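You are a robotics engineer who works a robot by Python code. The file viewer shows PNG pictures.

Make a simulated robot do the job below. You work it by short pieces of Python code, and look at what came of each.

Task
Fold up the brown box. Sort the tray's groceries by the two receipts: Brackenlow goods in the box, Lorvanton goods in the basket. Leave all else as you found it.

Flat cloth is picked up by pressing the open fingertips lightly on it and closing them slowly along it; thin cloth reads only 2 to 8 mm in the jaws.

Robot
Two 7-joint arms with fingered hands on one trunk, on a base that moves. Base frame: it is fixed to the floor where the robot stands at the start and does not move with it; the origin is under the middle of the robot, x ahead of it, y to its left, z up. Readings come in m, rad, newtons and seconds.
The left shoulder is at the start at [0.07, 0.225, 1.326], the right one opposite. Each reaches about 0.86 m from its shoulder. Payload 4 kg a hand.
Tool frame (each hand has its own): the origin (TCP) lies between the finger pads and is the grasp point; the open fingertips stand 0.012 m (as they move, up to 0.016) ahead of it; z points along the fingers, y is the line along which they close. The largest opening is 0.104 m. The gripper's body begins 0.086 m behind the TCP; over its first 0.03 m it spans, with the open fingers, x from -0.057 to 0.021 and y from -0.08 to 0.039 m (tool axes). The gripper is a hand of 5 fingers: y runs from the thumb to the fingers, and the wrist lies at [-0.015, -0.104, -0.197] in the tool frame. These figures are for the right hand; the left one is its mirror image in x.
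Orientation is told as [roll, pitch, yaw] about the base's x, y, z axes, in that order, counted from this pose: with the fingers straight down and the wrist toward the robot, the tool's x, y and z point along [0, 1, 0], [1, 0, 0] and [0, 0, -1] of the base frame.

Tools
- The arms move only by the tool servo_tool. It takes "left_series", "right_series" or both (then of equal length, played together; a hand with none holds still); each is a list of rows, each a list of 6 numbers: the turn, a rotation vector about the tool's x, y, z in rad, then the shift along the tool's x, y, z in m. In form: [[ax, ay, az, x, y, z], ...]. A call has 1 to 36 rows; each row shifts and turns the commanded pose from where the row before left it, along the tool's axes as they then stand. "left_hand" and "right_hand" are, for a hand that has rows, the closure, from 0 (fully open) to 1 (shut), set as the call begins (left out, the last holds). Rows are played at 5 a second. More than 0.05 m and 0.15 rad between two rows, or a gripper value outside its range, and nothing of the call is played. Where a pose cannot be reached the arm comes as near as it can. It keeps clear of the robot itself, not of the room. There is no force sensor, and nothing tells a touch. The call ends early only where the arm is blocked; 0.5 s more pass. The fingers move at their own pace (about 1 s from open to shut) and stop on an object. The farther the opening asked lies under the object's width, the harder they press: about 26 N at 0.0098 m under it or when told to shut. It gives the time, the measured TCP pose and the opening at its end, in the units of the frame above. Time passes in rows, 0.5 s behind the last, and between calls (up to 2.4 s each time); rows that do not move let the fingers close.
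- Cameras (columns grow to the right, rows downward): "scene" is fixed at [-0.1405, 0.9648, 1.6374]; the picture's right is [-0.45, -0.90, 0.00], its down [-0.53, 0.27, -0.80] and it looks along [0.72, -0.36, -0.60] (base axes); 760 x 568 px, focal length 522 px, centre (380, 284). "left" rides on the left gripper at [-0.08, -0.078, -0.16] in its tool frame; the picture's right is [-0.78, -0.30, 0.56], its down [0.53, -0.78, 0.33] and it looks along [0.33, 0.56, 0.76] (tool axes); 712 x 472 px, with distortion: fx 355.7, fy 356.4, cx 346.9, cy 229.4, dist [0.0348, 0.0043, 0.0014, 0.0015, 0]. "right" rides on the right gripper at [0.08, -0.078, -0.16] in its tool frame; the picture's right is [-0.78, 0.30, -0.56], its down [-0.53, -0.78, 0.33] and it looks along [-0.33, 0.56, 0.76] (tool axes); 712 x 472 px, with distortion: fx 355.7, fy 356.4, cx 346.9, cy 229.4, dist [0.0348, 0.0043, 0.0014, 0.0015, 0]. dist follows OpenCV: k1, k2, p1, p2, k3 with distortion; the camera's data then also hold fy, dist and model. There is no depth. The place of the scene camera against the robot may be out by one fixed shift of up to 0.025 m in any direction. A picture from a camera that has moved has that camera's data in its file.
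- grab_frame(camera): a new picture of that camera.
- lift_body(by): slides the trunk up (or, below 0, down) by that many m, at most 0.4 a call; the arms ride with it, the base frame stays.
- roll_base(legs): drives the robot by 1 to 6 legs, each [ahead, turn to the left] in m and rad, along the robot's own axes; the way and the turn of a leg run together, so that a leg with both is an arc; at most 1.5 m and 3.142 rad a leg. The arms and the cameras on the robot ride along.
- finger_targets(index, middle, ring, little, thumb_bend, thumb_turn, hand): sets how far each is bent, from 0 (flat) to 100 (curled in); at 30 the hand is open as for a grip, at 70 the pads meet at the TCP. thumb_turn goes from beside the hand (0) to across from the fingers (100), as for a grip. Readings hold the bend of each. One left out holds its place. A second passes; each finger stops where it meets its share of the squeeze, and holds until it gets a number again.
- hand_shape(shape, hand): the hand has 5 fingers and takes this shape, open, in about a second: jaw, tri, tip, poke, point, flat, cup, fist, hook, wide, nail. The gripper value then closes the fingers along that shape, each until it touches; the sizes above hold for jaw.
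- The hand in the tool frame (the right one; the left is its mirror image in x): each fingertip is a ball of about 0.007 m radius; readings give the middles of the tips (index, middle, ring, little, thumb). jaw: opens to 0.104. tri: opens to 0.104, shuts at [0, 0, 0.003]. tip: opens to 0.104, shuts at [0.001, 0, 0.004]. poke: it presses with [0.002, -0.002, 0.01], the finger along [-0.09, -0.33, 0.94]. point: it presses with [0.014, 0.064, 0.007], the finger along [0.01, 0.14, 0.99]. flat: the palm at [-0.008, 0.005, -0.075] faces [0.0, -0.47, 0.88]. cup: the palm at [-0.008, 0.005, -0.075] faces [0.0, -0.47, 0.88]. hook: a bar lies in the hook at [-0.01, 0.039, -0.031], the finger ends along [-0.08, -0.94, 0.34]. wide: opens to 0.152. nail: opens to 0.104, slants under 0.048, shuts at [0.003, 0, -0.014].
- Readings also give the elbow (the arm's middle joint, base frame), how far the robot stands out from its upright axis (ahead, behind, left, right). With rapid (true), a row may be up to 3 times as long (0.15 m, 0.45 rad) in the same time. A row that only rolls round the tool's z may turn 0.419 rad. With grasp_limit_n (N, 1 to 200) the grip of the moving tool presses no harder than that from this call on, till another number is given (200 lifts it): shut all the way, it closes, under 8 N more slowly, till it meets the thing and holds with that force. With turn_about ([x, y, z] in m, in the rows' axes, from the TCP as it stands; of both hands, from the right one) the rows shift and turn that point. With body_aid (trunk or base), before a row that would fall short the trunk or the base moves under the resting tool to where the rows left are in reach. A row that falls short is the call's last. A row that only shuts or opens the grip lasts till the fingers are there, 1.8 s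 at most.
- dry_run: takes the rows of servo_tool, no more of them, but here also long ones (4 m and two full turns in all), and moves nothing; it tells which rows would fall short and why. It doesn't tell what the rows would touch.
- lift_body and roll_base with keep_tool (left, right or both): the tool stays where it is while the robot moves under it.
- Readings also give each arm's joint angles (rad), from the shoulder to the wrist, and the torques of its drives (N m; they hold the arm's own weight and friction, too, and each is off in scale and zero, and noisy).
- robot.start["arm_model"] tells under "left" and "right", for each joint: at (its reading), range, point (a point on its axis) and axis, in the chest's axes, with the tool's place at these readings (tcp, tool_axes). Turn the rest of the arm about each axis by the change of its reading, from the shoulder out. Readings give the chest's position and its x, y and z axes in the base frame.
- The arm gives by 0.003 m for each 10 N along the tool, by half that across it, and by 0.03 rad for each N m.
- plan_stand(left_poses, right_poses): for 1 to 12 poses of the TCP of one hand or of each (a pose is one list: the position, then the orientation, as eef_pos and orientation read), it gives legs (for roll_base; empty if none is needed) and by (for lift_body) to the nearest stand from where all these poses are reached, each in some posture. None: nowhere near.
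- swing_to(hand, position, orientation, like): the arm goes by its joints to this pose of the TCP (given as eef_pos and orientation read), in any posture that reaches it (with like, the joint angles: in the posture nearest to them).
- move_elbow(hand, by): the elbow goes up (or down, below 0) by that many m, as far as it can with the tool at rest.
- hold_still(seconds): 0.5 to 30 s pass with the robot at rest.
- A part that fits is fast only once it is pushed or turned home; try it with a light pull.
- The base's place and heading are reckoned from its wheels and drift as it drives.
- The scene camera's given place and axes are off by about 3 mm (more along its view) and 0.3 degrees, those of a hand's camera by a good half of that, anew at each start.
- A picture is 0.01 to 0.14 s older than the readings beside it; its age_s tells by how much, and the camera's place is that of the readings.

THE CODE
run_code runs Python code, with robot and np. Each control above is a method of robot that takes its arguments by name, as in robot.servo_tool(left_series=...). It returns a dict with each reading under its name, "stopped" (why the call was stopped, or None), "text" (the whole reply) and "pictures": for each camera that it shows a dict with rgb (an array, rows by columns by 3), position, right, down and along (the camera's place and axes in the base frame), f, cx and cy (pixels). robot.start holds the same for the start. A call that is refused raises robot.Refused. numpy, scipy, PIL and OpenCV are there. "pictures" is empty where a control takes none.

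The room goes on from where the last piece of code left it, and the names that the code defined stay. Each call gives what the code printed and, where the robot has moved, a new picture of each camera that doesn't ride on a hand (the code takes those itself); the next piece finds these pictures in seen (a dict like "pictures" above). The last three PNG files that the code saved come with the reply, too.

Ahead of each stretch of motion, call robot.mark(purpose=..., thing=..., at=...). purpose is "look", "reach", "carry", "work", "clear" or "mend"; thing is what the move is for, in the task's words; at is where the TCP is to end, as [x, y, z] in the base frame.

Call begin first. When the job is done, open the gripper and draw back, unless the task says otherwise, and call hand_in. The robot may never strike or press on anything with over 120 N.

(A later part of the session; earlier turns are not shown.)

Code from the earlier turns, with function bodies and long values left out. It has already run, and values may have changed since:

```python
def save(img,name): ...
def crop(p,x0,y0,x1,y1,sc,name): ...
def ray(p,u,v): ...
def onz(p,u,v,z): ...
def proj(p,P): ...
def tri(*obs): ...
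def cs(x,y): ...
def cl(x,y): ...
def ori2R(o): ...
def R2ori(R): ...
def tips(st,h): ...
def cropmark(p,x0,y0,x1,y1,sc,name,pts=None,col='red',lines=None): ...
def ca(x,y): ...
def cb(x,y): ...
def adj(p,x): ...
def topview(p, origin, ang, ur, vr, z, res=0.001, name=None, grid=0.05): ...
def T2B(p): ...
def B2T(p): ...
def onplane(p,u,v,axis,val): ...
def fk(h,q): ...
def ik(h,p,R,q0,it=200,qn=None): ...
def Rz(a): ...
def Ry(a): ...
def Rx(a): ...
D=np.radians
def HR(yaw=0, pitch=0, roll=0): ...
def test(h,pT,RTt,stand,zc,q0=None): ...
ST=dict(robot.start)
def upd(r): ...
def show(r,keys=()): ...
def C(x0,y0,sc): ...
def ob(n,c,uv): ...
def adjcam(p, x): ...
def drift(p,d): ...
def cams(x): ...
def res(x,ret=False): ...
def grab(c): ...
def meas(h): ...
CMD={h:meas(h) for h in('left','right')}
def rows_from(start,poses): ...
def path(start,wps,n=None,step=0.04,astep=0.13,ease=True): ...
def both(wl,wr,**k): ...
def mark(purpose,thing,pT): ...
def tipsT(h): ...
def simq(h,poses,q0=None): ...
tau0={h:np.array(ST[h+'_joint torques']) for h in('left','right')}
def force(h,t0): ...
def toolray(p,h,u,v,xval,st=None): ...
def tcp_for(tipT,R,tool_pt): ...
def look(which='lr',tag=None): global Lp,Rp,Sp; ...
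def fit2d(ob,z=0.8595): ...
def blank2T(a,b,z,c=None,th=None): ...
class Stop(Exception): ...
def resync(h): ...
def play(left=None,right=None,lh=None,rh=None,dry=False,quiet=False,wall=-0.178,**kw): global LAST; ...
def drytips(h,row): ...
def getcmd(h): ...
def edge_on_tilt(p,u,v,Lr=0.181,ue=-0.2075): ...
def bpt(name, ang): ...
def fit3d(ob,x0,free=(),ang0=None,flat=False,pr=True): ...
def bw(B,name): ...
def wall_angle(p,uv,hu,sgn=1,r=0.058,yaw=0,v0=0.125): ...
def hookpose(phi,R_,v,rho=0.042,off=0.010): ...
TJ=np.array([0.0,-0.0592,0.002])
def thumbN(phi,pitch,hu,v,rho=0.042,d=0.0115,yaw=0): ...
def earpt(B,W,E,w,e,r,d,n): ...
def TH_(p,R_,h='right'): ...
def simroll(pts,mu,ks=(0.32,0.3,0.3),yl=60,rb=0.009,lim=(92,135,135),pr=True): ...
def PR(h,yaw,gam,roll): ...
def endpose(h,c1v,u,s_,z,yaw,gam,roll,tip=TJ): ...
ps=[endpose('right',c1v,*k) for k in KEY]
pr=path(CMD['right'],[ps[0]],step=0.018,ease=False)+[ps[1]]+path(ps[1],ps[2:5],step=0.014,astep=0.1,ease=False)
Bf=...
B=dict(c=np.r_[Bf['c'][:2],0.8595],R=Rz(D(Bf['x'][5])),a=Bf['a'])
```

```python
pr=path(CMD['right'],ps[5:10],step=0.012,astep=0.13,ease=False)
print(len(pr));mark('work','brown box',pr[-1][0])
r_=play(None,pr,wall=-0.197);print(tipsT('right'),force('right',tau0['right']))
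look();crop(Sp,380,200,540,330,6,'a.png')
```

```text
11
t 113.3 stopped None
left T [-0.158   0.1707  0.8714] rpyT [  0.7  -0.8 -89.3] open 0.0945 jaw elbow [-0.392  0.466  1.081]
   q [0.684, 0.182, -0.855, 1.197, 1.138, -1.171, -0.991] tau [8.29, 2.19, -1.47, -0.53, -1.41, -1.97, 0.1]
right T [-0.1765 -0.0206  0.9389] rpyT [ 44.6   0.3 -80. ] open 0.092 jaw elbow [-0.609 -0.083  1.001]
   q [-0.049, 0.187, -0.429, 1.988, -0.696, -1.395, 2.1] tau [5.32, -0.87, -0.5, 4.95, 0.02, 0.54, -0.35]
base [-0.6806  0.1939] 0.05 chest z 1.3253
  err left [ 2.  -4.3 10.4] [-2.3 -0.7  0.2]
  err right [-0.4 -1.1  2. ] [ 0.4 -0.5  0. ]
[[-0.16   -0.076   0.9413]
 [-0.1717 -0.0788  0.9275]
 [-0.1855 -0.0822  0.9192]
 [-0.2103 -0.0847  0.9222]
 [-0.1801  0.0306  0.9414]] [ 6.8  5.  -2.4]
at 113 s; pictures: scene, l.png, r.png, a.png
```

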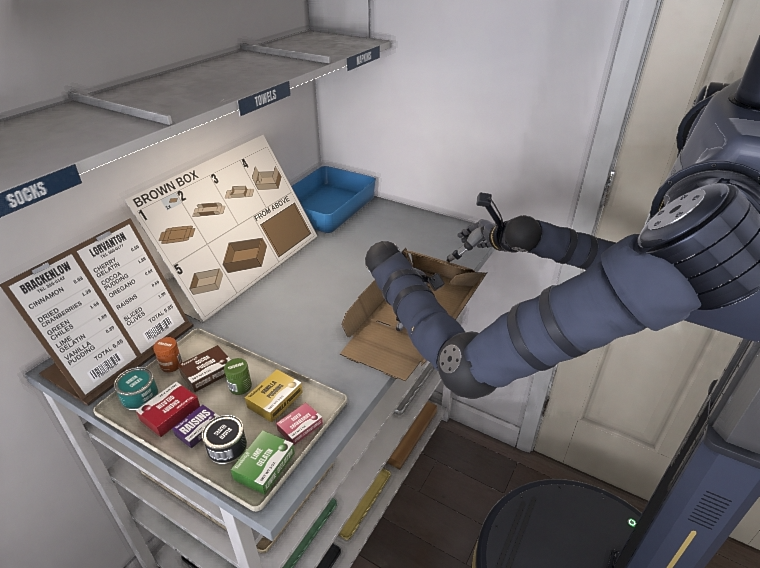

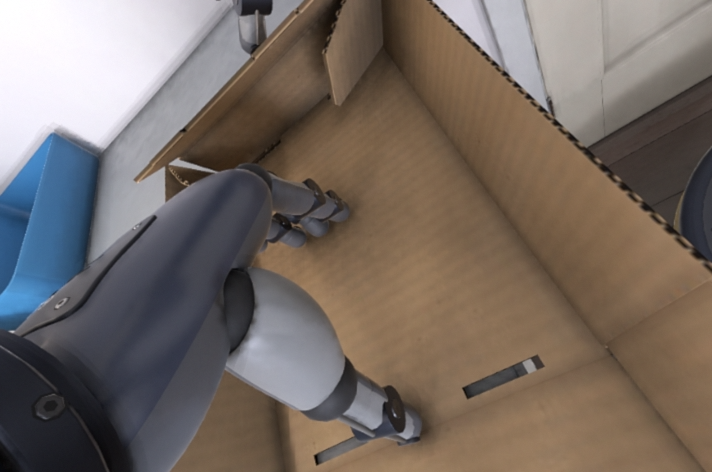

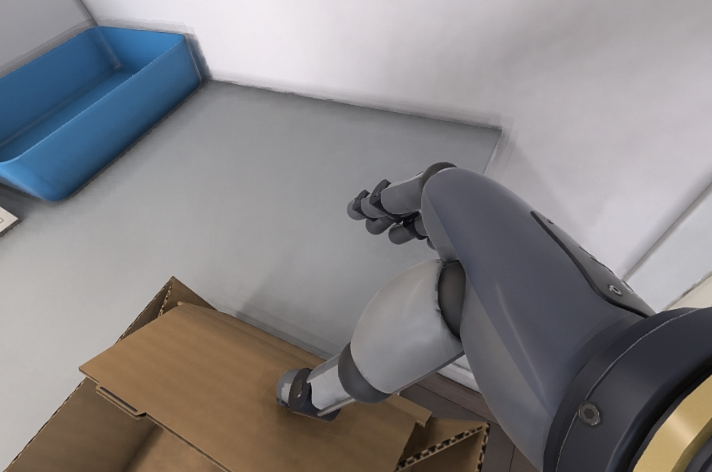

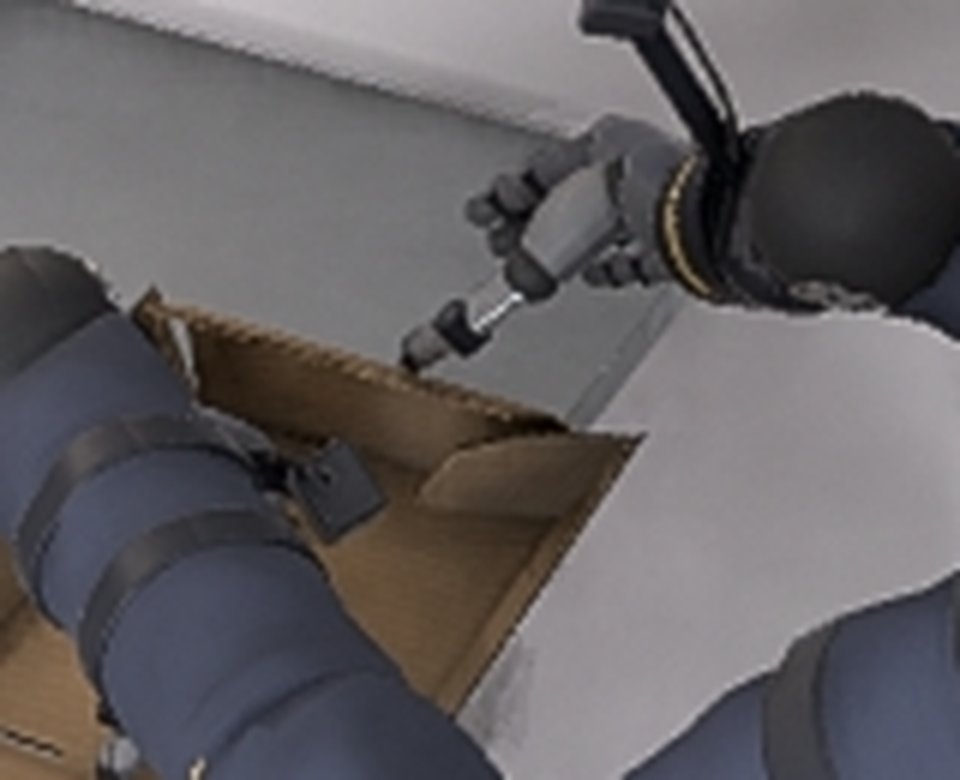

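```python
Bf=fit3d([('rootNL',Lp,(607,347)),('sNL',Lp,(503,377)),('rootNR',Lp,(384,44)),('wFR',Lp,(165,165)),('eFR',Lp,(134,181)),('eFR',Rp,(79,367)),('wFR',Rp,(174,277)),('wNR',Rp,(489,423)),('oNR',Rp,(431,411)),('tNR',Lp,(323,53)),('bNR',Lp,(337,105))],[-0.158,0.118,0.8595,0,0,1],free=('N','NR','F','R','R2','R3'),ang0=dict(F=70,N=65,NR=115,FR=115,R=90,R2=35,R3=35),flat=True)
B=dict(c=np.r_[Bf['c'][:2],0.8595],R=Rz(D(Bf['x'][5])),a=Bf['a'])
for k in('rootNR','rootFR','oNR','eNR','eFR','tNR','cNR','bNR'): print(k,bw(B,k))
print(ST['right_fingertips'][4],ST['right_bend'])
crop(Lp,120,0,420,200,4,'a.png');crop(Rp,60,260,510,472,2.6,'b.png')
```

```text
c [-0.1556  0.1188  0.86  ] rpy [-0.4  0.1  1. ] {'F': 69.6, 'N': 61.9, 'NR': 136.3, 'FR': 115.0, 'R': 101.6, 'R2': 49.2, 'R3': 0.1} res px [3.1 0.9 0.5 3.  5.7 3.1 4.6 1.  5.1 3.6 3.4]
rootNR [-0.2375 -0.0002  0.8595]
rootFR [-0.0696  0.0028  0.8595]
oNR [-0.2367  0.0099  0.9183]
eNR [-0.2302  0.0651  0.9489]
eFR [-0.0792  0.0677  0.9489]
tNR [-0.2082  0.0564  0.9182]
cNR [-0.2301  0.0379  0.9233]
bNR [-0.1936  0.0567  0.8909]
[0.0054, -0.0511, 0.0022] [30.0, 30.0, 30.0, 30.0, 38.0, 96.0]
at 113 s; pictures: a.png, b.png
```

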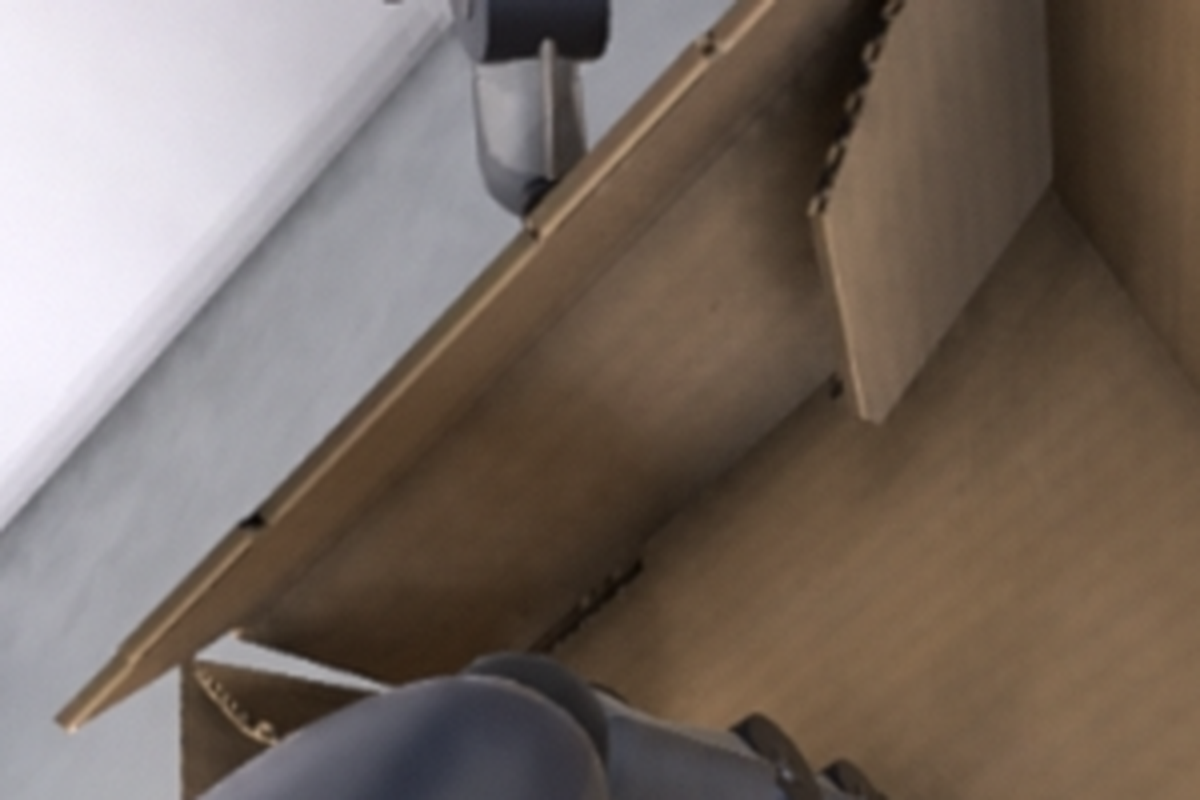

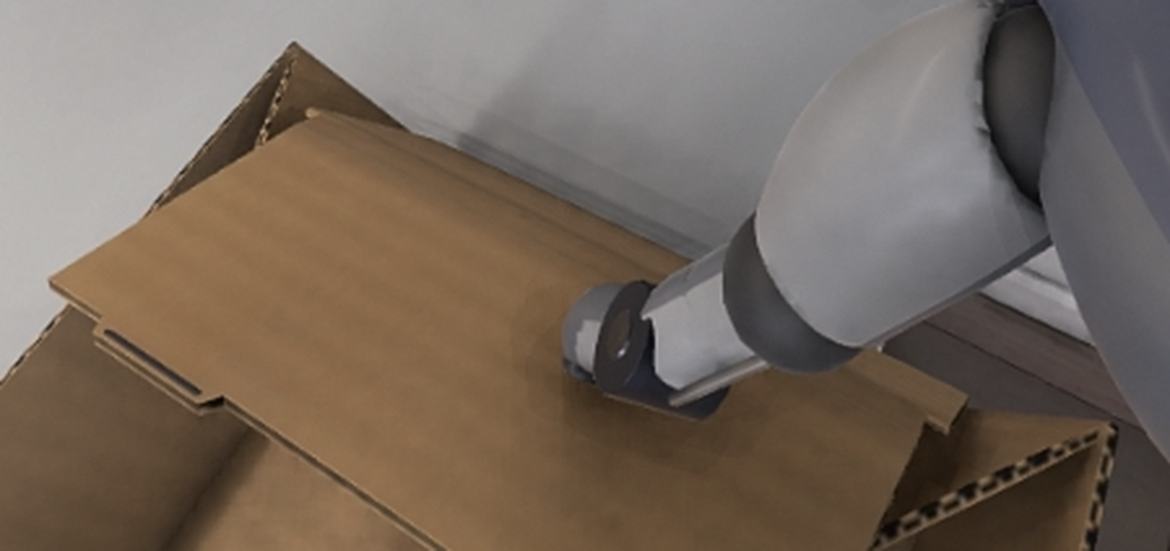

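```python
for k,(a,b) in dict(oFR=((179.5,157.5),(178,303)),eFR=((133.5,180),(78.5,368)),wFR=((165,165),(172.5,276))).items():
    X_,e=tri((Lp,*a),(Rp,*b));print(k,B2T(X_),round(e[0]*1000,1))
print(onplane(Rp,431,412,0,-0.238),onplane(Rp,423,426,0,-0.238),onplane(Rp,178,303,0,-0.0715),onplane(Lp,179.5,157.5,0,-0.0715))
crop(Rp,380,380,500,472,9,'a.png')
```

```text
oFR [-0.0724  0.0185  0.9169] 1.2
eFR [-0.0796  0.07    0.9509] 2.0
wFR [-0.0492  0.0041  0.9134] 1.6
[-0.238   0.006   0.9041] [-0.238   0.019   0.9373] [-0.0715  0.0179  0.9141] [-0.0715  0.0187  0.9176]
at 113 s; pictures: a.png
```

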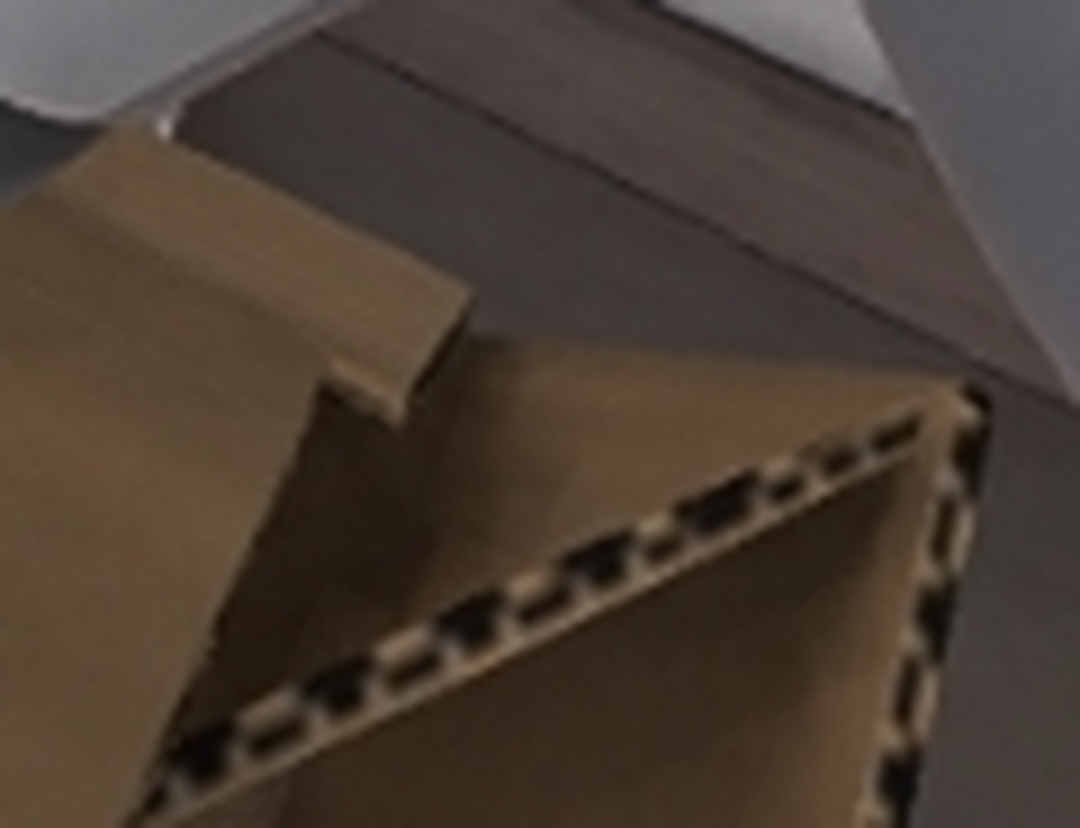

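```python
c1v=0.0
K=[(-0.185,-0.034,0.086,10,46,93),(-0.184,-0.027,0.096,10,45,97),(-0.183,-0.023,0.103,10,44,100)]
pr=[endpose('right',c1v,*k) for k in K]
mark('mend','brown box',pr[-1][0])
r_=play(None,pr);print(tipsT('right')[4],ST['right_fingertips'][4],force('right',tau0['right']))
look();crop(Sp,380,200,540,330,6,'a.png')
```

```text
t 115.2 stopped None
left T [-0.1575  0.171   0.8719] rpyT [  0.7  -1.  -89.2] open 0.0951 jaw elbow [-0.392  0.466  1.081]
   q [0.684, 0.183, -0.855, 1.197, 1.14, -1.169, -0.991] tau [7.33, 2.35, -1.95, -0.51, -1.48, -1.79, -0.01]
right T [-0.1813 -0.0373  0.9564] rpyT [ 45.6   7.3 -86.9] open 0.0924 jaw elbow [-0.601 -0.09   1.001]
   q [-0.024, 0.204, -0.396, 2.053, -0.602, -1.515, 2.178] tau [7.16, 0.05, 0.81, 6.69, -0.78, 0.57, -0.07]
base [-0.6806  0.1939] 0.05 chest z 1.3256
  err left [ 2.5 -4.  10.9] [-2.5 -0.7  0.3]
  err right [ 0.  -1.4 -0.1] [ 0.2 -0.   0.1]
[-0.182   0.0148  0.9623] [0.0009, -0.0524, 0.0021] [5.6 2.9 2.5]
at 115 s; pictures: scene, l.png, r.png, a.png
```

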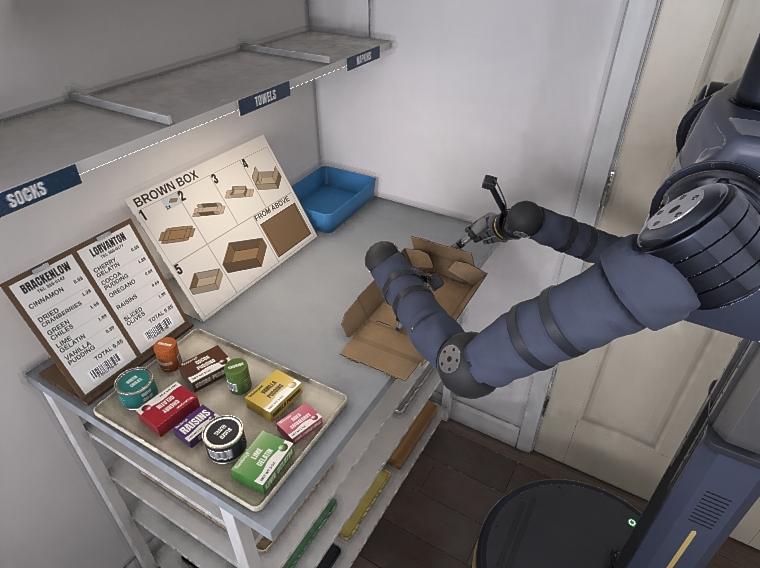

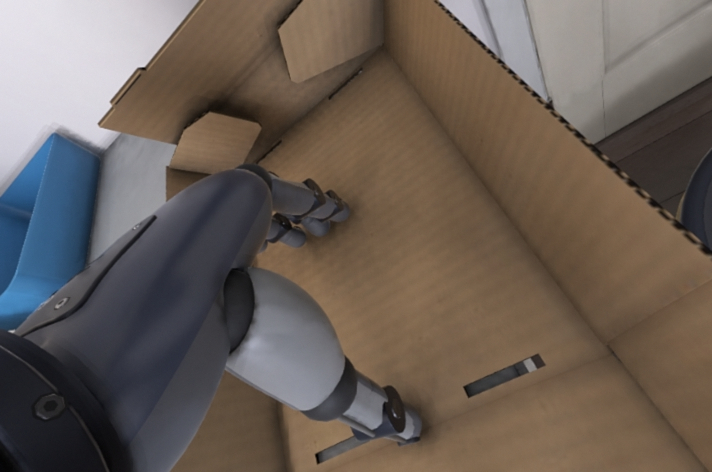

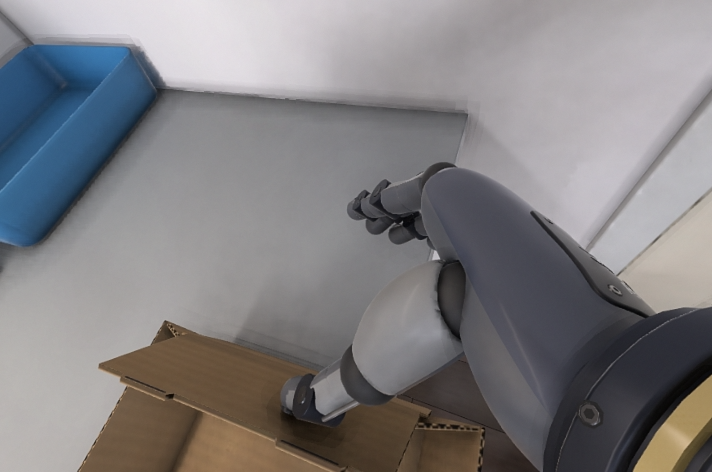

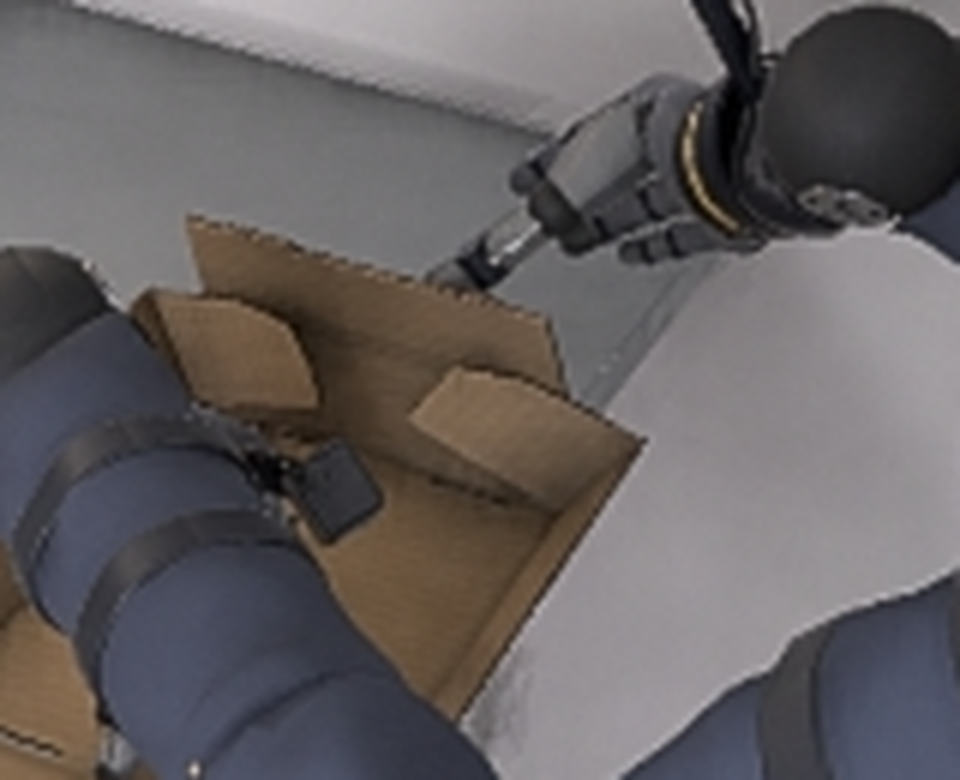

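```python
for k,(a,b) in dict(eFR=((98,125),(98,367))).items():
    X_,e=tri((Lp,*a),(Rp,*b));print(k,B2T(X_),round(e[0]*1000,1))
print('oFR',onplane(Lp,178,144,0,-0.0715),onplane(Rp,176,328,0,-0.0715))
Bf=fit3d([('rootNL',Lp,(607,346)),('sNL',Lp,(503,376)),('rootNR',Lp,(384,44)),('wFR',Lp,(165,167)),('wFR',Rp,(165,320)),('wNR',Rp,(485,428)),('tNR',Lp,(278,29)),('bNR',Lp,(293,81)),('tFR',Lp,(211,112)),('bFR',Lp,(260,126))],[-0.158,0.118,0.8595,0,0,1],free=('N','NR','F','FR'),ang0=dict(F=70,N=65,NR=100,FR=100),flat=True)
crop(Rp,80,300,500,472,2.8,'b.png')
```

```text
eFR [-0.0802  0.0385  0.9747] 0.5
oFR [-0.0715  0.0024  0.9187] [-0.0715  0.0075  0.9268]
c [-0.1554  0.1179  0.8595] rpy [-0.6  0.2  1. ] {'F': 65.4, 'N': 58.9, 'NR': 106.7, 'FR': 106.8} res px [2.4 1.7 0.1 0.5 3.  2.6 2.9 2.9 3.1 2.7]
at 115 s; pictures: b.png
```

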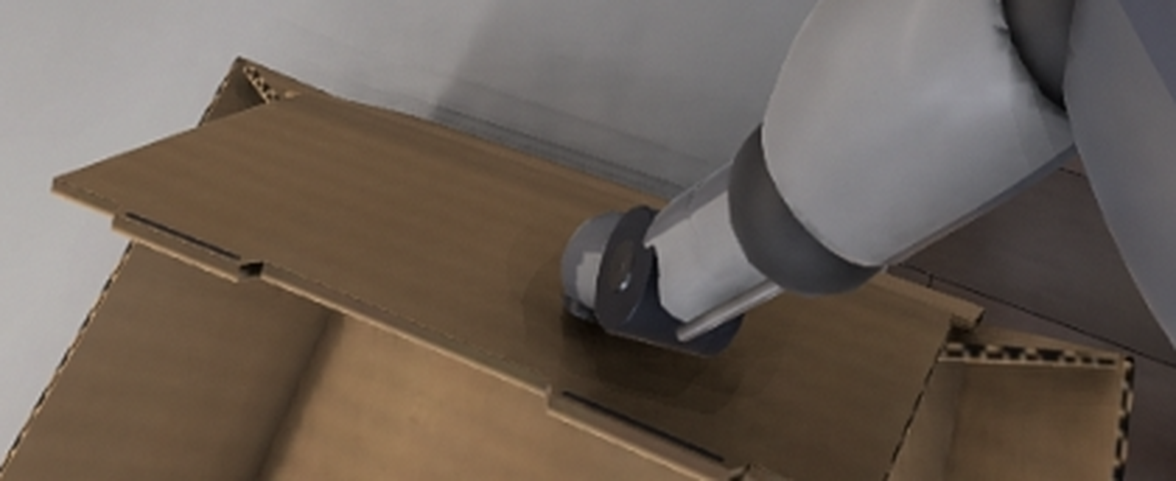

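```python
K=[(-0.183,-0.028,0.099,10,44,103),(-0.183,-0.034,0.093,10,44,106),(-0.183,-0.039,0.086,10,44,109)]
pr=[endpose('right',c1v,*k) for k in K]
mark('work','brown box',pr[-1][0])
r_=play(None,pr);print(tipsT('right')[4],ST['right_fingertips'][4],force('right',tau0['right']))
look();crop(Sp,380,200,540,330,6,'a.png')
```

```text
t 116.3 stopped None
left T [-0.1581  0.1706  0.8718] rpyT [  0.7  -0.9 -89.4] open 0.0948 jaw elbow [-0.392  0.465  1.078]
   q [0.684, 0.183, -0.855, 1.199, 1.14, -1.171, -0.991] tau [8.0, 3.59, -1.37, 0.0, -1.51, -1.77, 0.01]
right T [-0.1885 -0.0188  0.9354] rpyT [ 44.7  13.8 -93.3] open 0.0941 jaw elbow [-0.591 -0.085  1.   ]
   q [-0.002, 0.19, -0.449, 2.004, -0.567, -1.588, 2.353] tau [5.08, -0.28, 0.3, 5.2, -0.26, 0.23, -0.33]
base [-0.6806  0.1939] 0.05 chest z 1.3256
  err left [ 1.9 -4.4 10.8] [-2.4 -0.7  0.1]
  err right [-0.6 -0.1  2.4] [ 0.2 -0.3  0.1]
[-0.1822  0.0332  0.9491] [0.0029, -0.0541, 0.0017] [ 5.1  3.5 -1.4]
at 116 s; pictures: scene, l.png, r.png, a.png
```

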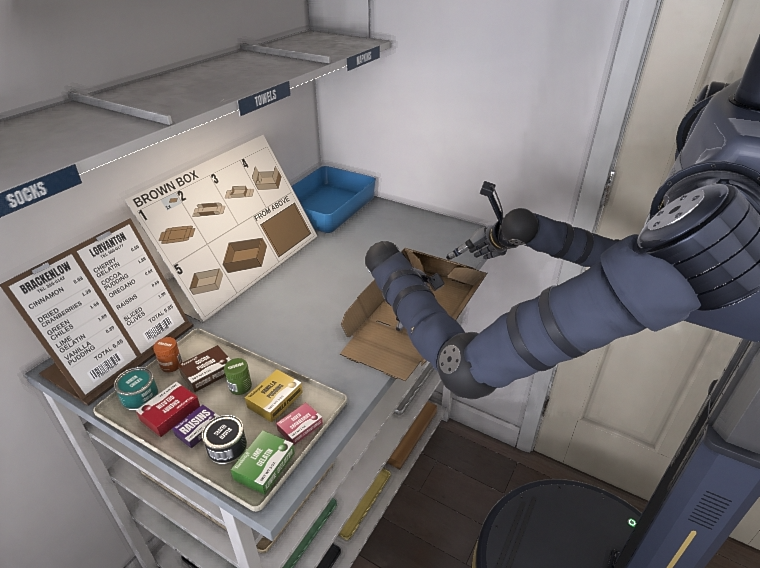

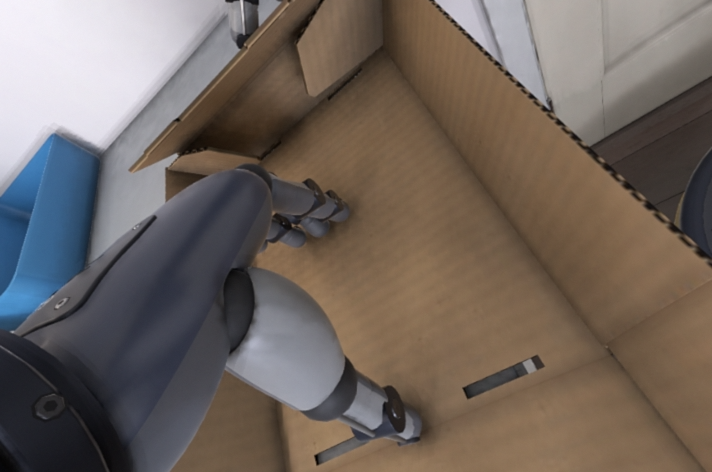

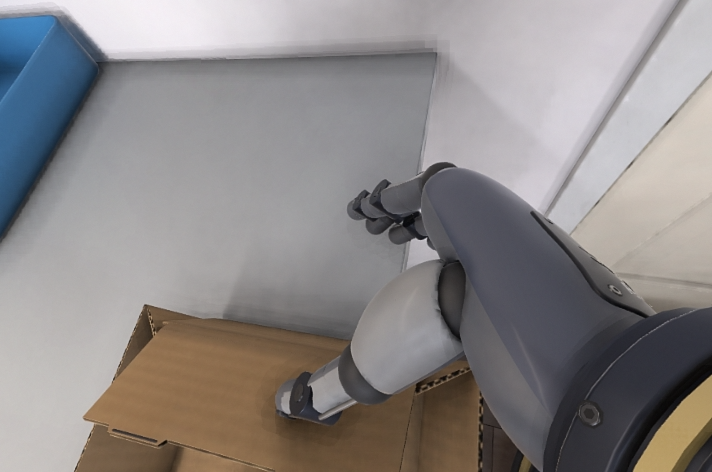

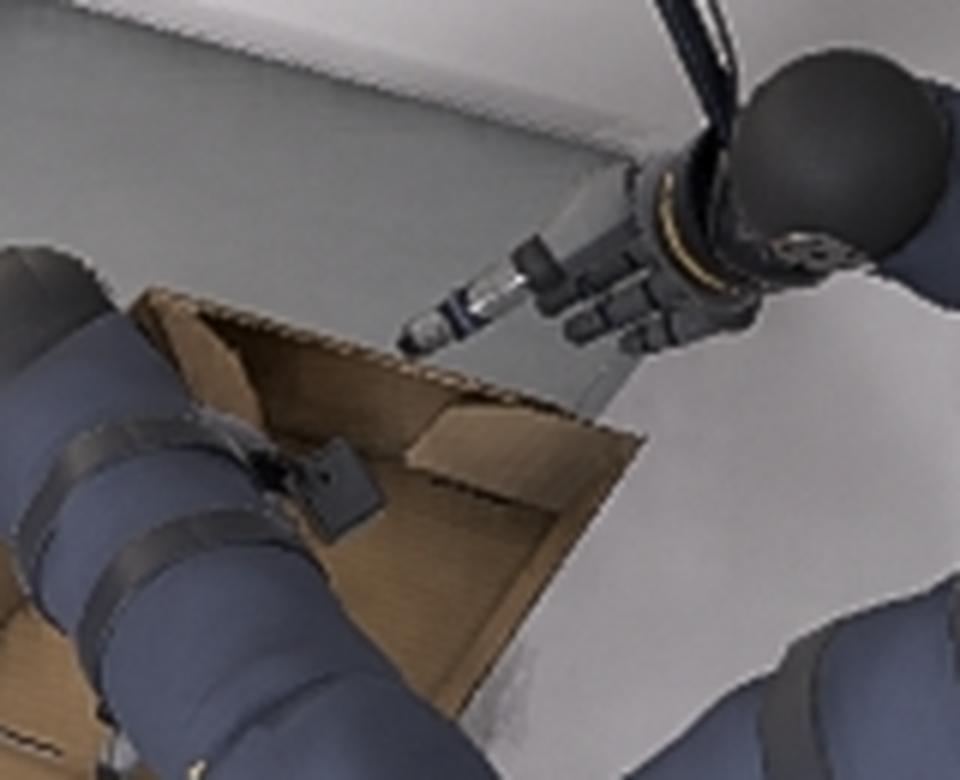

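```python
look()
print(meas('right'), meas('left'))
print(tipsT('right'))
print(B)
import inspect
```

```text
(array([-0.1885, -0.0188,  0.9354]), array([[ 0.7001, -0.0557,  0.7118],
       [-0.2077, -0.9697,  0.1283],
       [ 0.6831, -0.2377, -0.6905]])) (array([-0.1581,  0.1706,  0.8718]), array([[ 0.9999,  0.0106,  0.0122],
       [ 0.0108, -0.9998, -0.0149],
       [ 0.012 ,  0.015 , -0.9998]]))
[[-0.1851 -0.0755  0.9244]
 [-0.1969 -0.0723  0.9108]
 [-0.211  -0.0705  0.9024]
 [-0.2358 -0.0679  0.9057]
 [-0.1822  0.0332  0.9491]]
{'c': array([-0.1556,  0.1188,  0.8595]), 'R': array([[ 0.9998, -0.0176,  0.    ],
       [ 0.0176,  0.9998,  0.    ],
       [ 0.    ,  0.    ,  1.    ]]), 'a': {'F': np.float64(69.64720466455081), 'N': np.float64(61.93570314005625), 'NR': np.float64(136.32295166621373), 'FR': 115, 'R': np.float64(101.58086694615231), 'R2': np.float64(49.243993025077025), 'R3': np.float64(0.06812160166381129)}}
at 118 s; pictures: l.png, r.png
```

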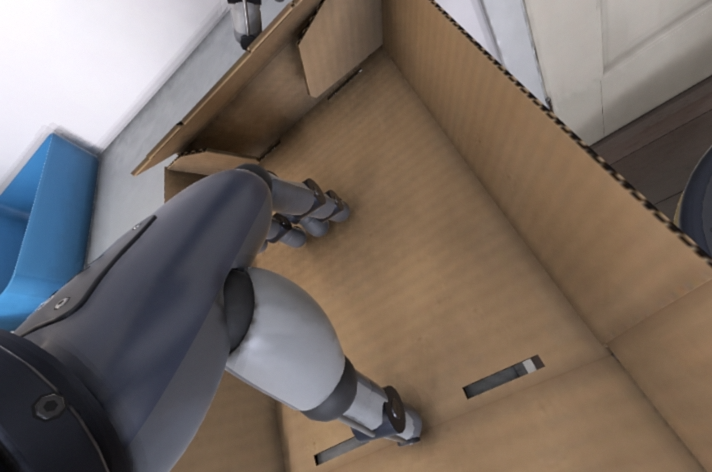

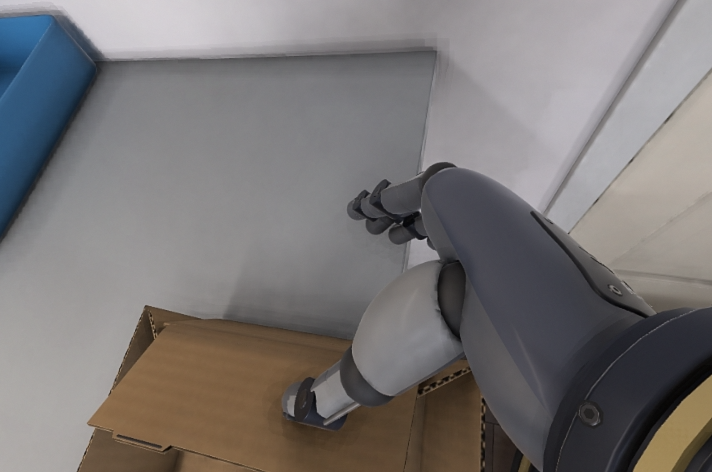

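```python
crop(Lp,120,0,420,230,4,'a.png');crop(Rp,60,270,510,472,3,'b.png')
q=proj(Sp,T2B(np.array([-0.155,0.03,0.9])))[0];print(q)
x0,y0=int(q[0])-90,int(q[1])-70
crop(Sp,x0,y0,x0+180,y0+150,6,'c.png');print(x0,y0)
```

```text
[438.6034 268.6333]
348 198
at 118 s; pictures: a.png, b.png, c.png
```

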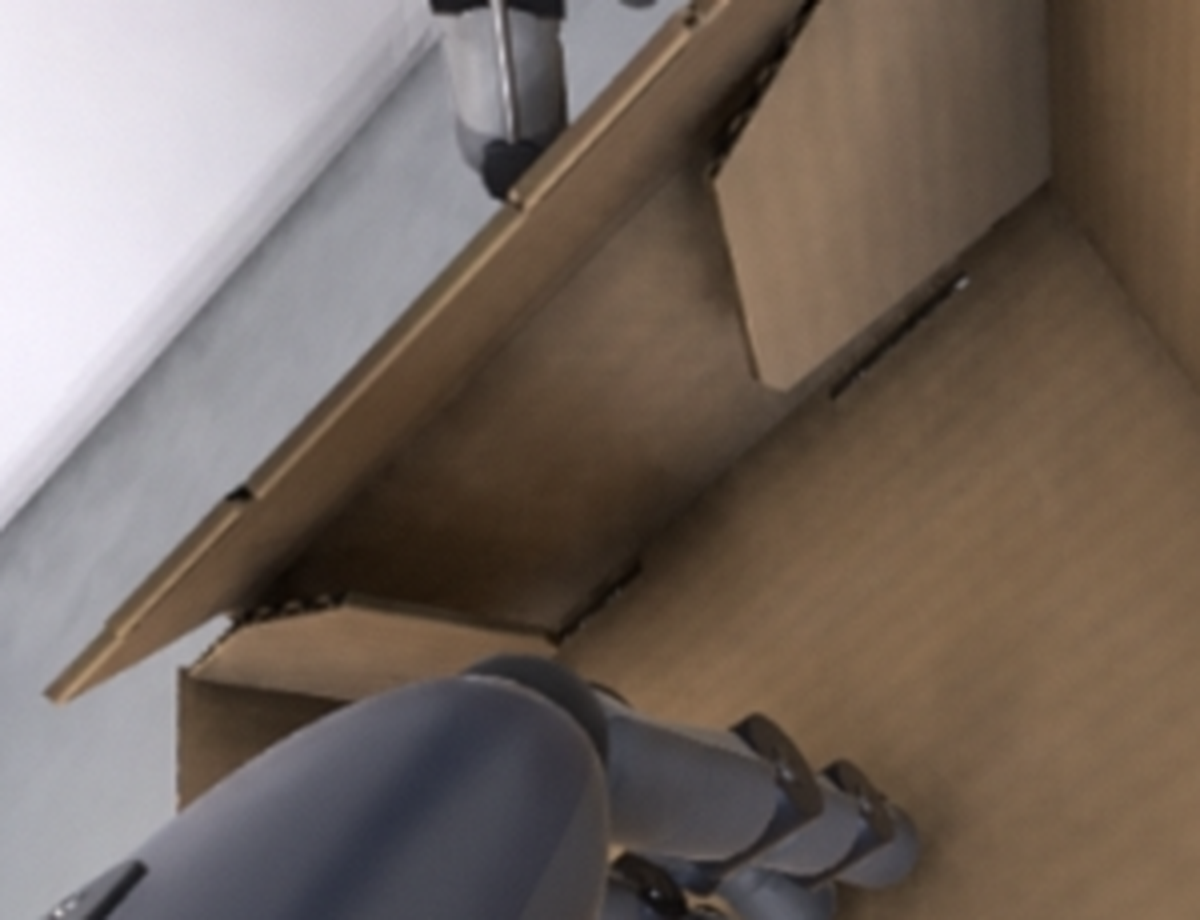

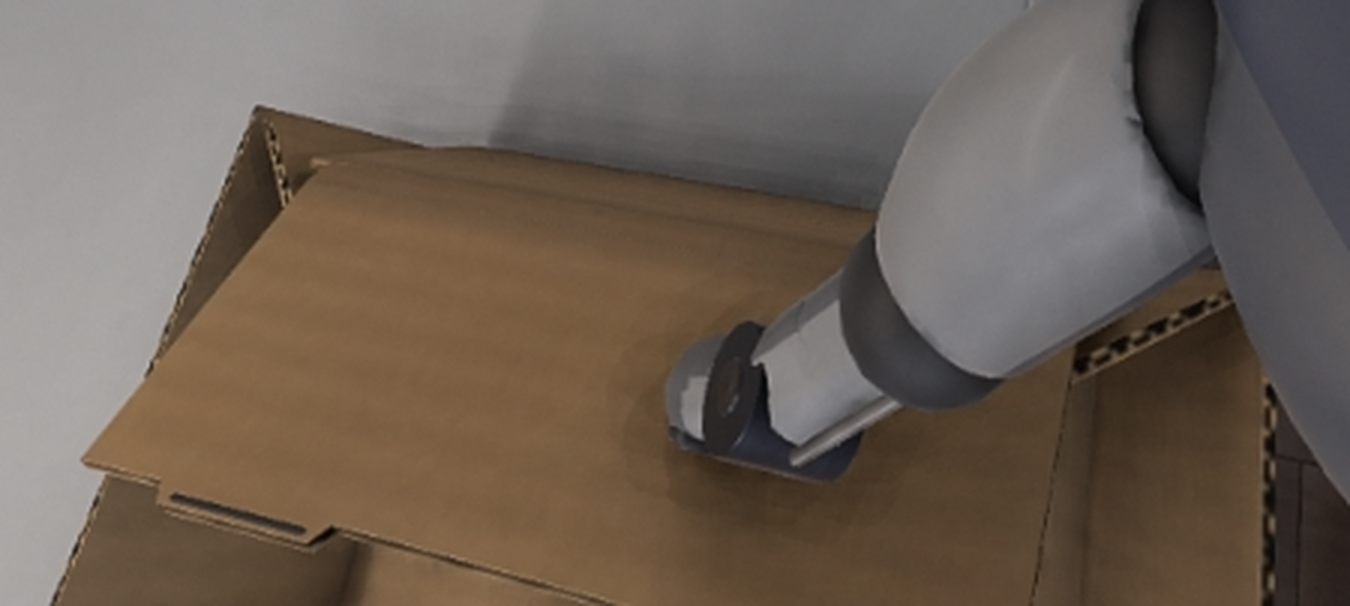

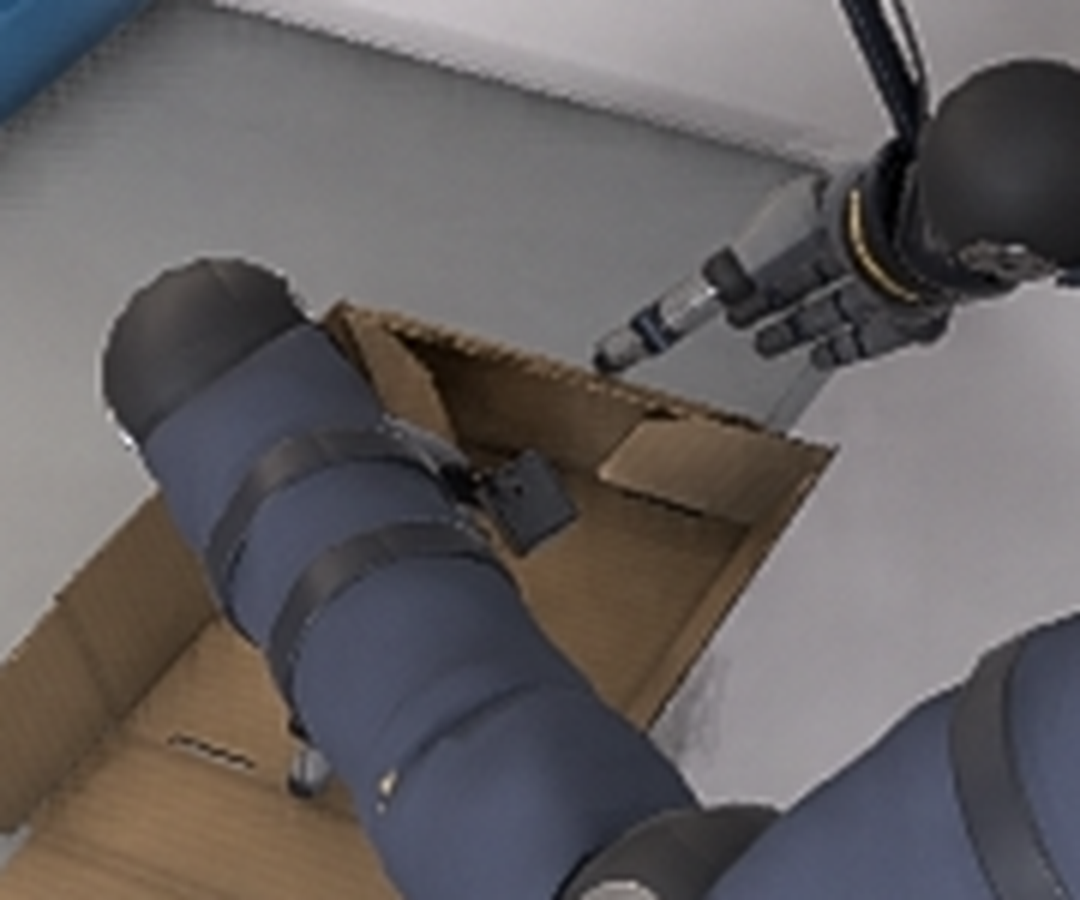

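```python
a_=C(120,0,4);b_=C(60,270,3);c_=C(348,198,6)
ob=[('eFR',Lp,a_(55,695)),('tNR',Lp,a_(716,178)),('bNR',Lp,a_(765,388)),('rootNR',Lp,a_(1048,182)),('tFR',Lp,a_(345,598)),('bFR',Lp,a_(555,637)),('wFR',Lp,a_(183,670)),
('eFR',Rp,b_(83,462)),('wFR',Rp,b_(258,106)),('oFR',Rp,b_(312,162)),('wFR',Sp,c_(340,303)),('wNR',Sp,c_(835,450)),('tNR',Sp,c_(640,420)),('bNR',Sp,c_(600,475)),('rootNL',Lp,(610,349)),('sNL',Lp,(503,376))]
Bn=fit3d(ob,np.r_[B['c'],0,0,1],free=('F','N','NR','FR','R','R2','R3'),ang0=dict(F=70,N=65,NR=120,FR=120,R=98,R2=30,R3=20),flat=True)
for k in ['tNR','bNR','cNR','tFR','bFR','cFR','eFR','oFR','eNR','wNR','wFR']: print(k,bw(Bn,k))
print(force('right',tau0['right']),force('left',tau0['left']))
```

```text
c [-0.1572  0.1179  0.8597] rpy [-0.1  0.   0.8] {'F': 63.2, 'N': 61.0, 'NR': 121.4, 'FR': 126.7, 'R': 102.9, 'R2': 10.2, 'R3': 38.0} res px [2.  3.  3.1 4.  4.  2.9 1.4 2.2 3.5 1.6 1.3 1.2 0.7 1.6 1.7 1.7]
tNR [-0.1996  0.0403  0.9252]
bNR [-0.1846  0.0404  0.8981]
cNR [-0.2253  0.0269  0.928 ]
tFR [-0.1114  0.0476  0.9217]
bFR [-0.1254  0.0473  0.8941]
cFR [-0.0865  0.033   0.9261]
eFR [-0.0808  0.0644  0.9522]
oFR [-0.0726  0.0131  0.9183]
eNR [-0.2318  0.0622  0.9523]
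wNR [-0.2665 -0.0011  0.9107]
wFR [-0.0463  0.0021  0.9116]
[ 5.1  3.5 -1.4] [ -4.2   3.9 -18.3]
at 118 s; pictures: none, as the robot has not moved
```

```python
print(TJ, ST['right_elbow'], B2T(ST['right_elbow']), ST['right_joints'] if 'right_joints' in ST else list(ST))
def TJc(c): return np.array([0,-0.06+0.052*c,0.002+0.004*np.sin(np.pi*c)+0.001*c])
for yaw,gam,roll in[(10,55,105),(10,60,105),(5,60,105),(15,55,105),(0,55,105)]:
    wps=[endpose('right',0,-0.145,-0.041,0.094,yaw,gam,roll),endpose('right',0,-0.145,-0.047,0.06,yaw,gam,100,TJc(0.6)),endpose('right',0,-0.145,-0.018,0.03,yaw,gam,85,TJc(0.9))]
    o=simq('right',path(CMD['right'],wps,n=9))
    print(yaw,gam,roll,[round(float(x[2][1]),3) for x in o]);print('   ',o[-1])
```

```text
[ 0.     -0.0592  0.002 ] [0.4143, 0.0389, 1.0002] [-0.5908 -0.0846  1.0002] ['stopped', 'text', 't', 'left_eef_pos', 'left_orientation', 'left_opening', 'left_shape', 'left_bend', 'left_fingertips', 'left_joint angles', 'left_joint torques', 'left_elbow', 'right_eef_pos', 'right_orientation', 'right_opening', 'right_shape', 'right_bend', 'right_fingertips', 'right_joint angles', 'right_joint torques', 'right_elbow', 'trunk travel left (down, up)', 'robot x, y, heading', 'stands out', 'chest position', 'chest axes', 'pictures', 'arm_model', "left joints allow a turn about the tool's z of", "right joints allow a turn about the tool's z of", 'stopped in row 4 (right hand)']
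10 55 105 [-0.079, -0.074, -0.07, -0.065, -0.059, -0.068, -0.079, -0.092, -0.099]
    (array([ 0.169 ,  0.2433, -0.6225,  1.7405, -0.5683, -1.5008,  2.1244]), np.float64(0.00012662397375152358), array([-0.5429, -0.0987,  1.0102]), array([-0.2928,  0.083 ,  1.0414]))
10 60 105 [-0.079, -0.073, -0.068, -0.065, -0.054, -0.059, -0.071, -0.085, -0.093]
    (array([ 0.2078,  0.2255, -0.6123,  1.7249, -0.5163, -1.5703,  2.0421]), np.float64(0.00016653606506249283), array([-0.5303, -0.0931,  1.0121]), array([-0.2793,  0.0854,  1.0526]))
5 60 105 [-0.077, -0.067, -0.058, -0.052, -0.041, -0.046, -0.057, -0.071, -0.079]
    (array([ 0.2206,  0.1816, -0.6059,  1.6904, -0.5592, -1.6279,  2.0883]), np.float64(0.0001624132190988902), array([-0.5256, -0.0789,  1.0109]), array([-0.2729,  0.0968,  1.0526]))
15 55 105 [-0.082, -0.081, -0.082, -0.081, -0.072, -0.08, -0.092, -0.106, -0.113]
    (array([ 0.1566,  0.2881, -0.6223,  1.7701, -0.5214, -1.4345,  2.0784]), np.float64(0.0001488675493178128), array([-0.5474, -0.113 ,  1.0127]), array([-0.2979,  0.0698,  1.0414]))
0 55 105 [-0.074, -0.06, -0.048, -0.04, -0.031, -0.039, -0.049, -0.062, -0.069]
    (array([ 0.1983,  0.1521, -0.6123,  1.6672, -0.6533, -1.6227,  2.2128]), np.float64(0.00012965474452267985), array([-0.5325, -0.0692,  1.0077]), array([-0.2793,  0.1077,  1.0414]))
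at 118 s; pictures: none, as the robot has not moved
```

```python
am=robot.start['arm_model']['right']
print([j['range'] for j in am['joints']] if 'joints' in am else am)
print(np.round(ST['right_joint angles'],2),np.round(ST['left_joint angles'],2))
for yaw,gam,roll in[(10,55,105),(10,60,105),(5,55,105)]:
    wps=[endpose('right',0,-0.145,-0.041,0.094,yaw,gam,roll),endpose('right',0,-0.145,-0.047,0.06,yaw,gam,100,TJc(0.6)),endpose('right',0,-0.145,-0.018,0.03,yaw,gam,85,TJc(0.9))]
    r=robot.dry_run(right_series=rows_from(CMD['right'],path(CMD['right'],wps,n=9)));print(r['text'][:400])
```

```text
{'at': [0.1782, -0.10943, -0.8402, 2.27347, -0.45221, -1.98182, 0.56968], 'range': [[-1.15192, 2.96706], [-0.40143, 2.56563], [-2.56563, 2.56563], [0.03491, 2.51327], [-2.86234, 2.86234], [-2.00713, 2.00713], [-3.00197, 3.00197]], 'point': [[0.0699, -0.1553, 0.0], [0.0699, -0.2253, 0.0], [0.0873, -0.2145, -0.0968], [0.1409, -0.1744, -0.3188], [0.1892, -0.1141, -0.2534], [0.2685, -0.0099, -0.0882], [0.3016, -0.0099, -0.1322]], 'axis': [[0.0, -1.0, -0.0002], [-0.9841, 0.0, -0.1774], [0.1764, 0.1094, -0.9782], [0.7459, -0.6633, 0.0603], [0.3762, 0.4943, 0.7837], [0.4307, -0.8422, 0.3244], [0.6018, 0.0001, -0.7987]], 'slides': [False, False, False, False, False, False, False], 'tcp': [0.3729, 0.0051, -0.2855], 'tool_axes': [[0.0, 1.0, 0.0001], [1.0, 0.0, 0.0], [0.0, 0.0001, -1.0]]}
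[-0.    0.19 -0.45  2.   -0.57 -1.59  2.35] [ 0.68  0.18 -0.86  1.2   1.14 -1.17 -0.99]
every row is in reach
right fingertips at the last pose, as now bent (base frame): [[0.787, 0.321, 0.898], [0.779, 0.311, 0.887], [0.768, 0.299, 0.881], [0.751, 0.283, 0.888], [0.701, 0.394, 0.889]]
every row is in reach
right fingertips at the last pose, as now bent (base frame): [[0.788, 0.322, 0.897], [0.779, 0.311, 0.888], [0.768, 0.298, 0.883], [0.751, 0.283, 0.892], [0.701, 0.394, 0.89]]
every row is in reach
right fingertips at the last pose, as now bent (base frame): [[0.783, 0.317, 0.898], [0.774, 0.307, 0.887], [0.762, 0.296, 0.881], [0.743, 0.282, 0.888], [0.703, 0.397, 0.89]]
at 120 s; pictures: scene
```

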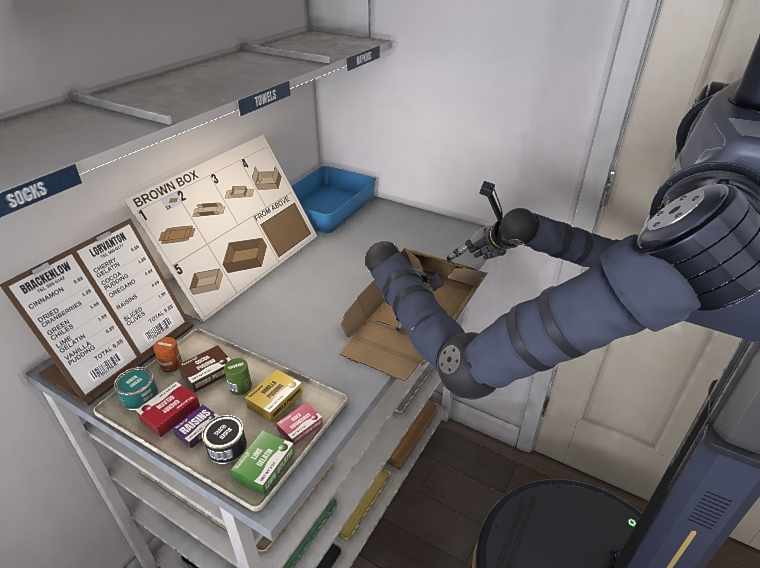

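```python
w=endpose('right',0,-0.145,-0.041,0.092,10,54,108)
mark('work','brown box',w[0])
play(right=path(CMD['right'],[w],n=4))
look();print(tipsT('right'));print(force('right',tau0['right']))
```

```text
t 121.7 stopped None
left T [-0.1575  0.1712  0.8727] rpyT [  0.7  -0.9 -89.4] open 0.0951 jaw elbow [-0.392  0.465  1.078]
   q [0.684, 0.183, -0.855, 1.201, 1.14, -1.173, -0.99] tau [7.16, 2.88, -1.87, -0.15, -1.44, -1.73, 0.01]
right T [-0.1525 -0.0165  0.9443] rpyT [ 34.7  10.5 -94.7] open 0.0947 jaw elbow [-0.521 -0.077  1.008]
   q [0.22, 0.175, -0.468, 1.862, -0.447, -1.778, 2.222] tau [9.04, 0.05, 0.93, 6.16, -0.56, 0.39, -0.13]
base [-0.6806  0.1939] 0.05 chest z 1.3253
  err left [ 2.5 -3.8 11.7] [-2.4 -0.7  0.1]
  err right [-1.6  0.7  1.9] [ 0.1 -0.1  0. ]
[[-0.1502 -0.0736  0.9353]
 [-0.1642 -0.0711  0.9238]
 [-0.1796 -0.0698  0.9179]
 [-0.2034 -0.0673  0.9254]
 [-0.146   0.0359  0.9531]]
[4.9 3.3 2.2]
at 122 s; pictures: scene, l.png, r.png
```

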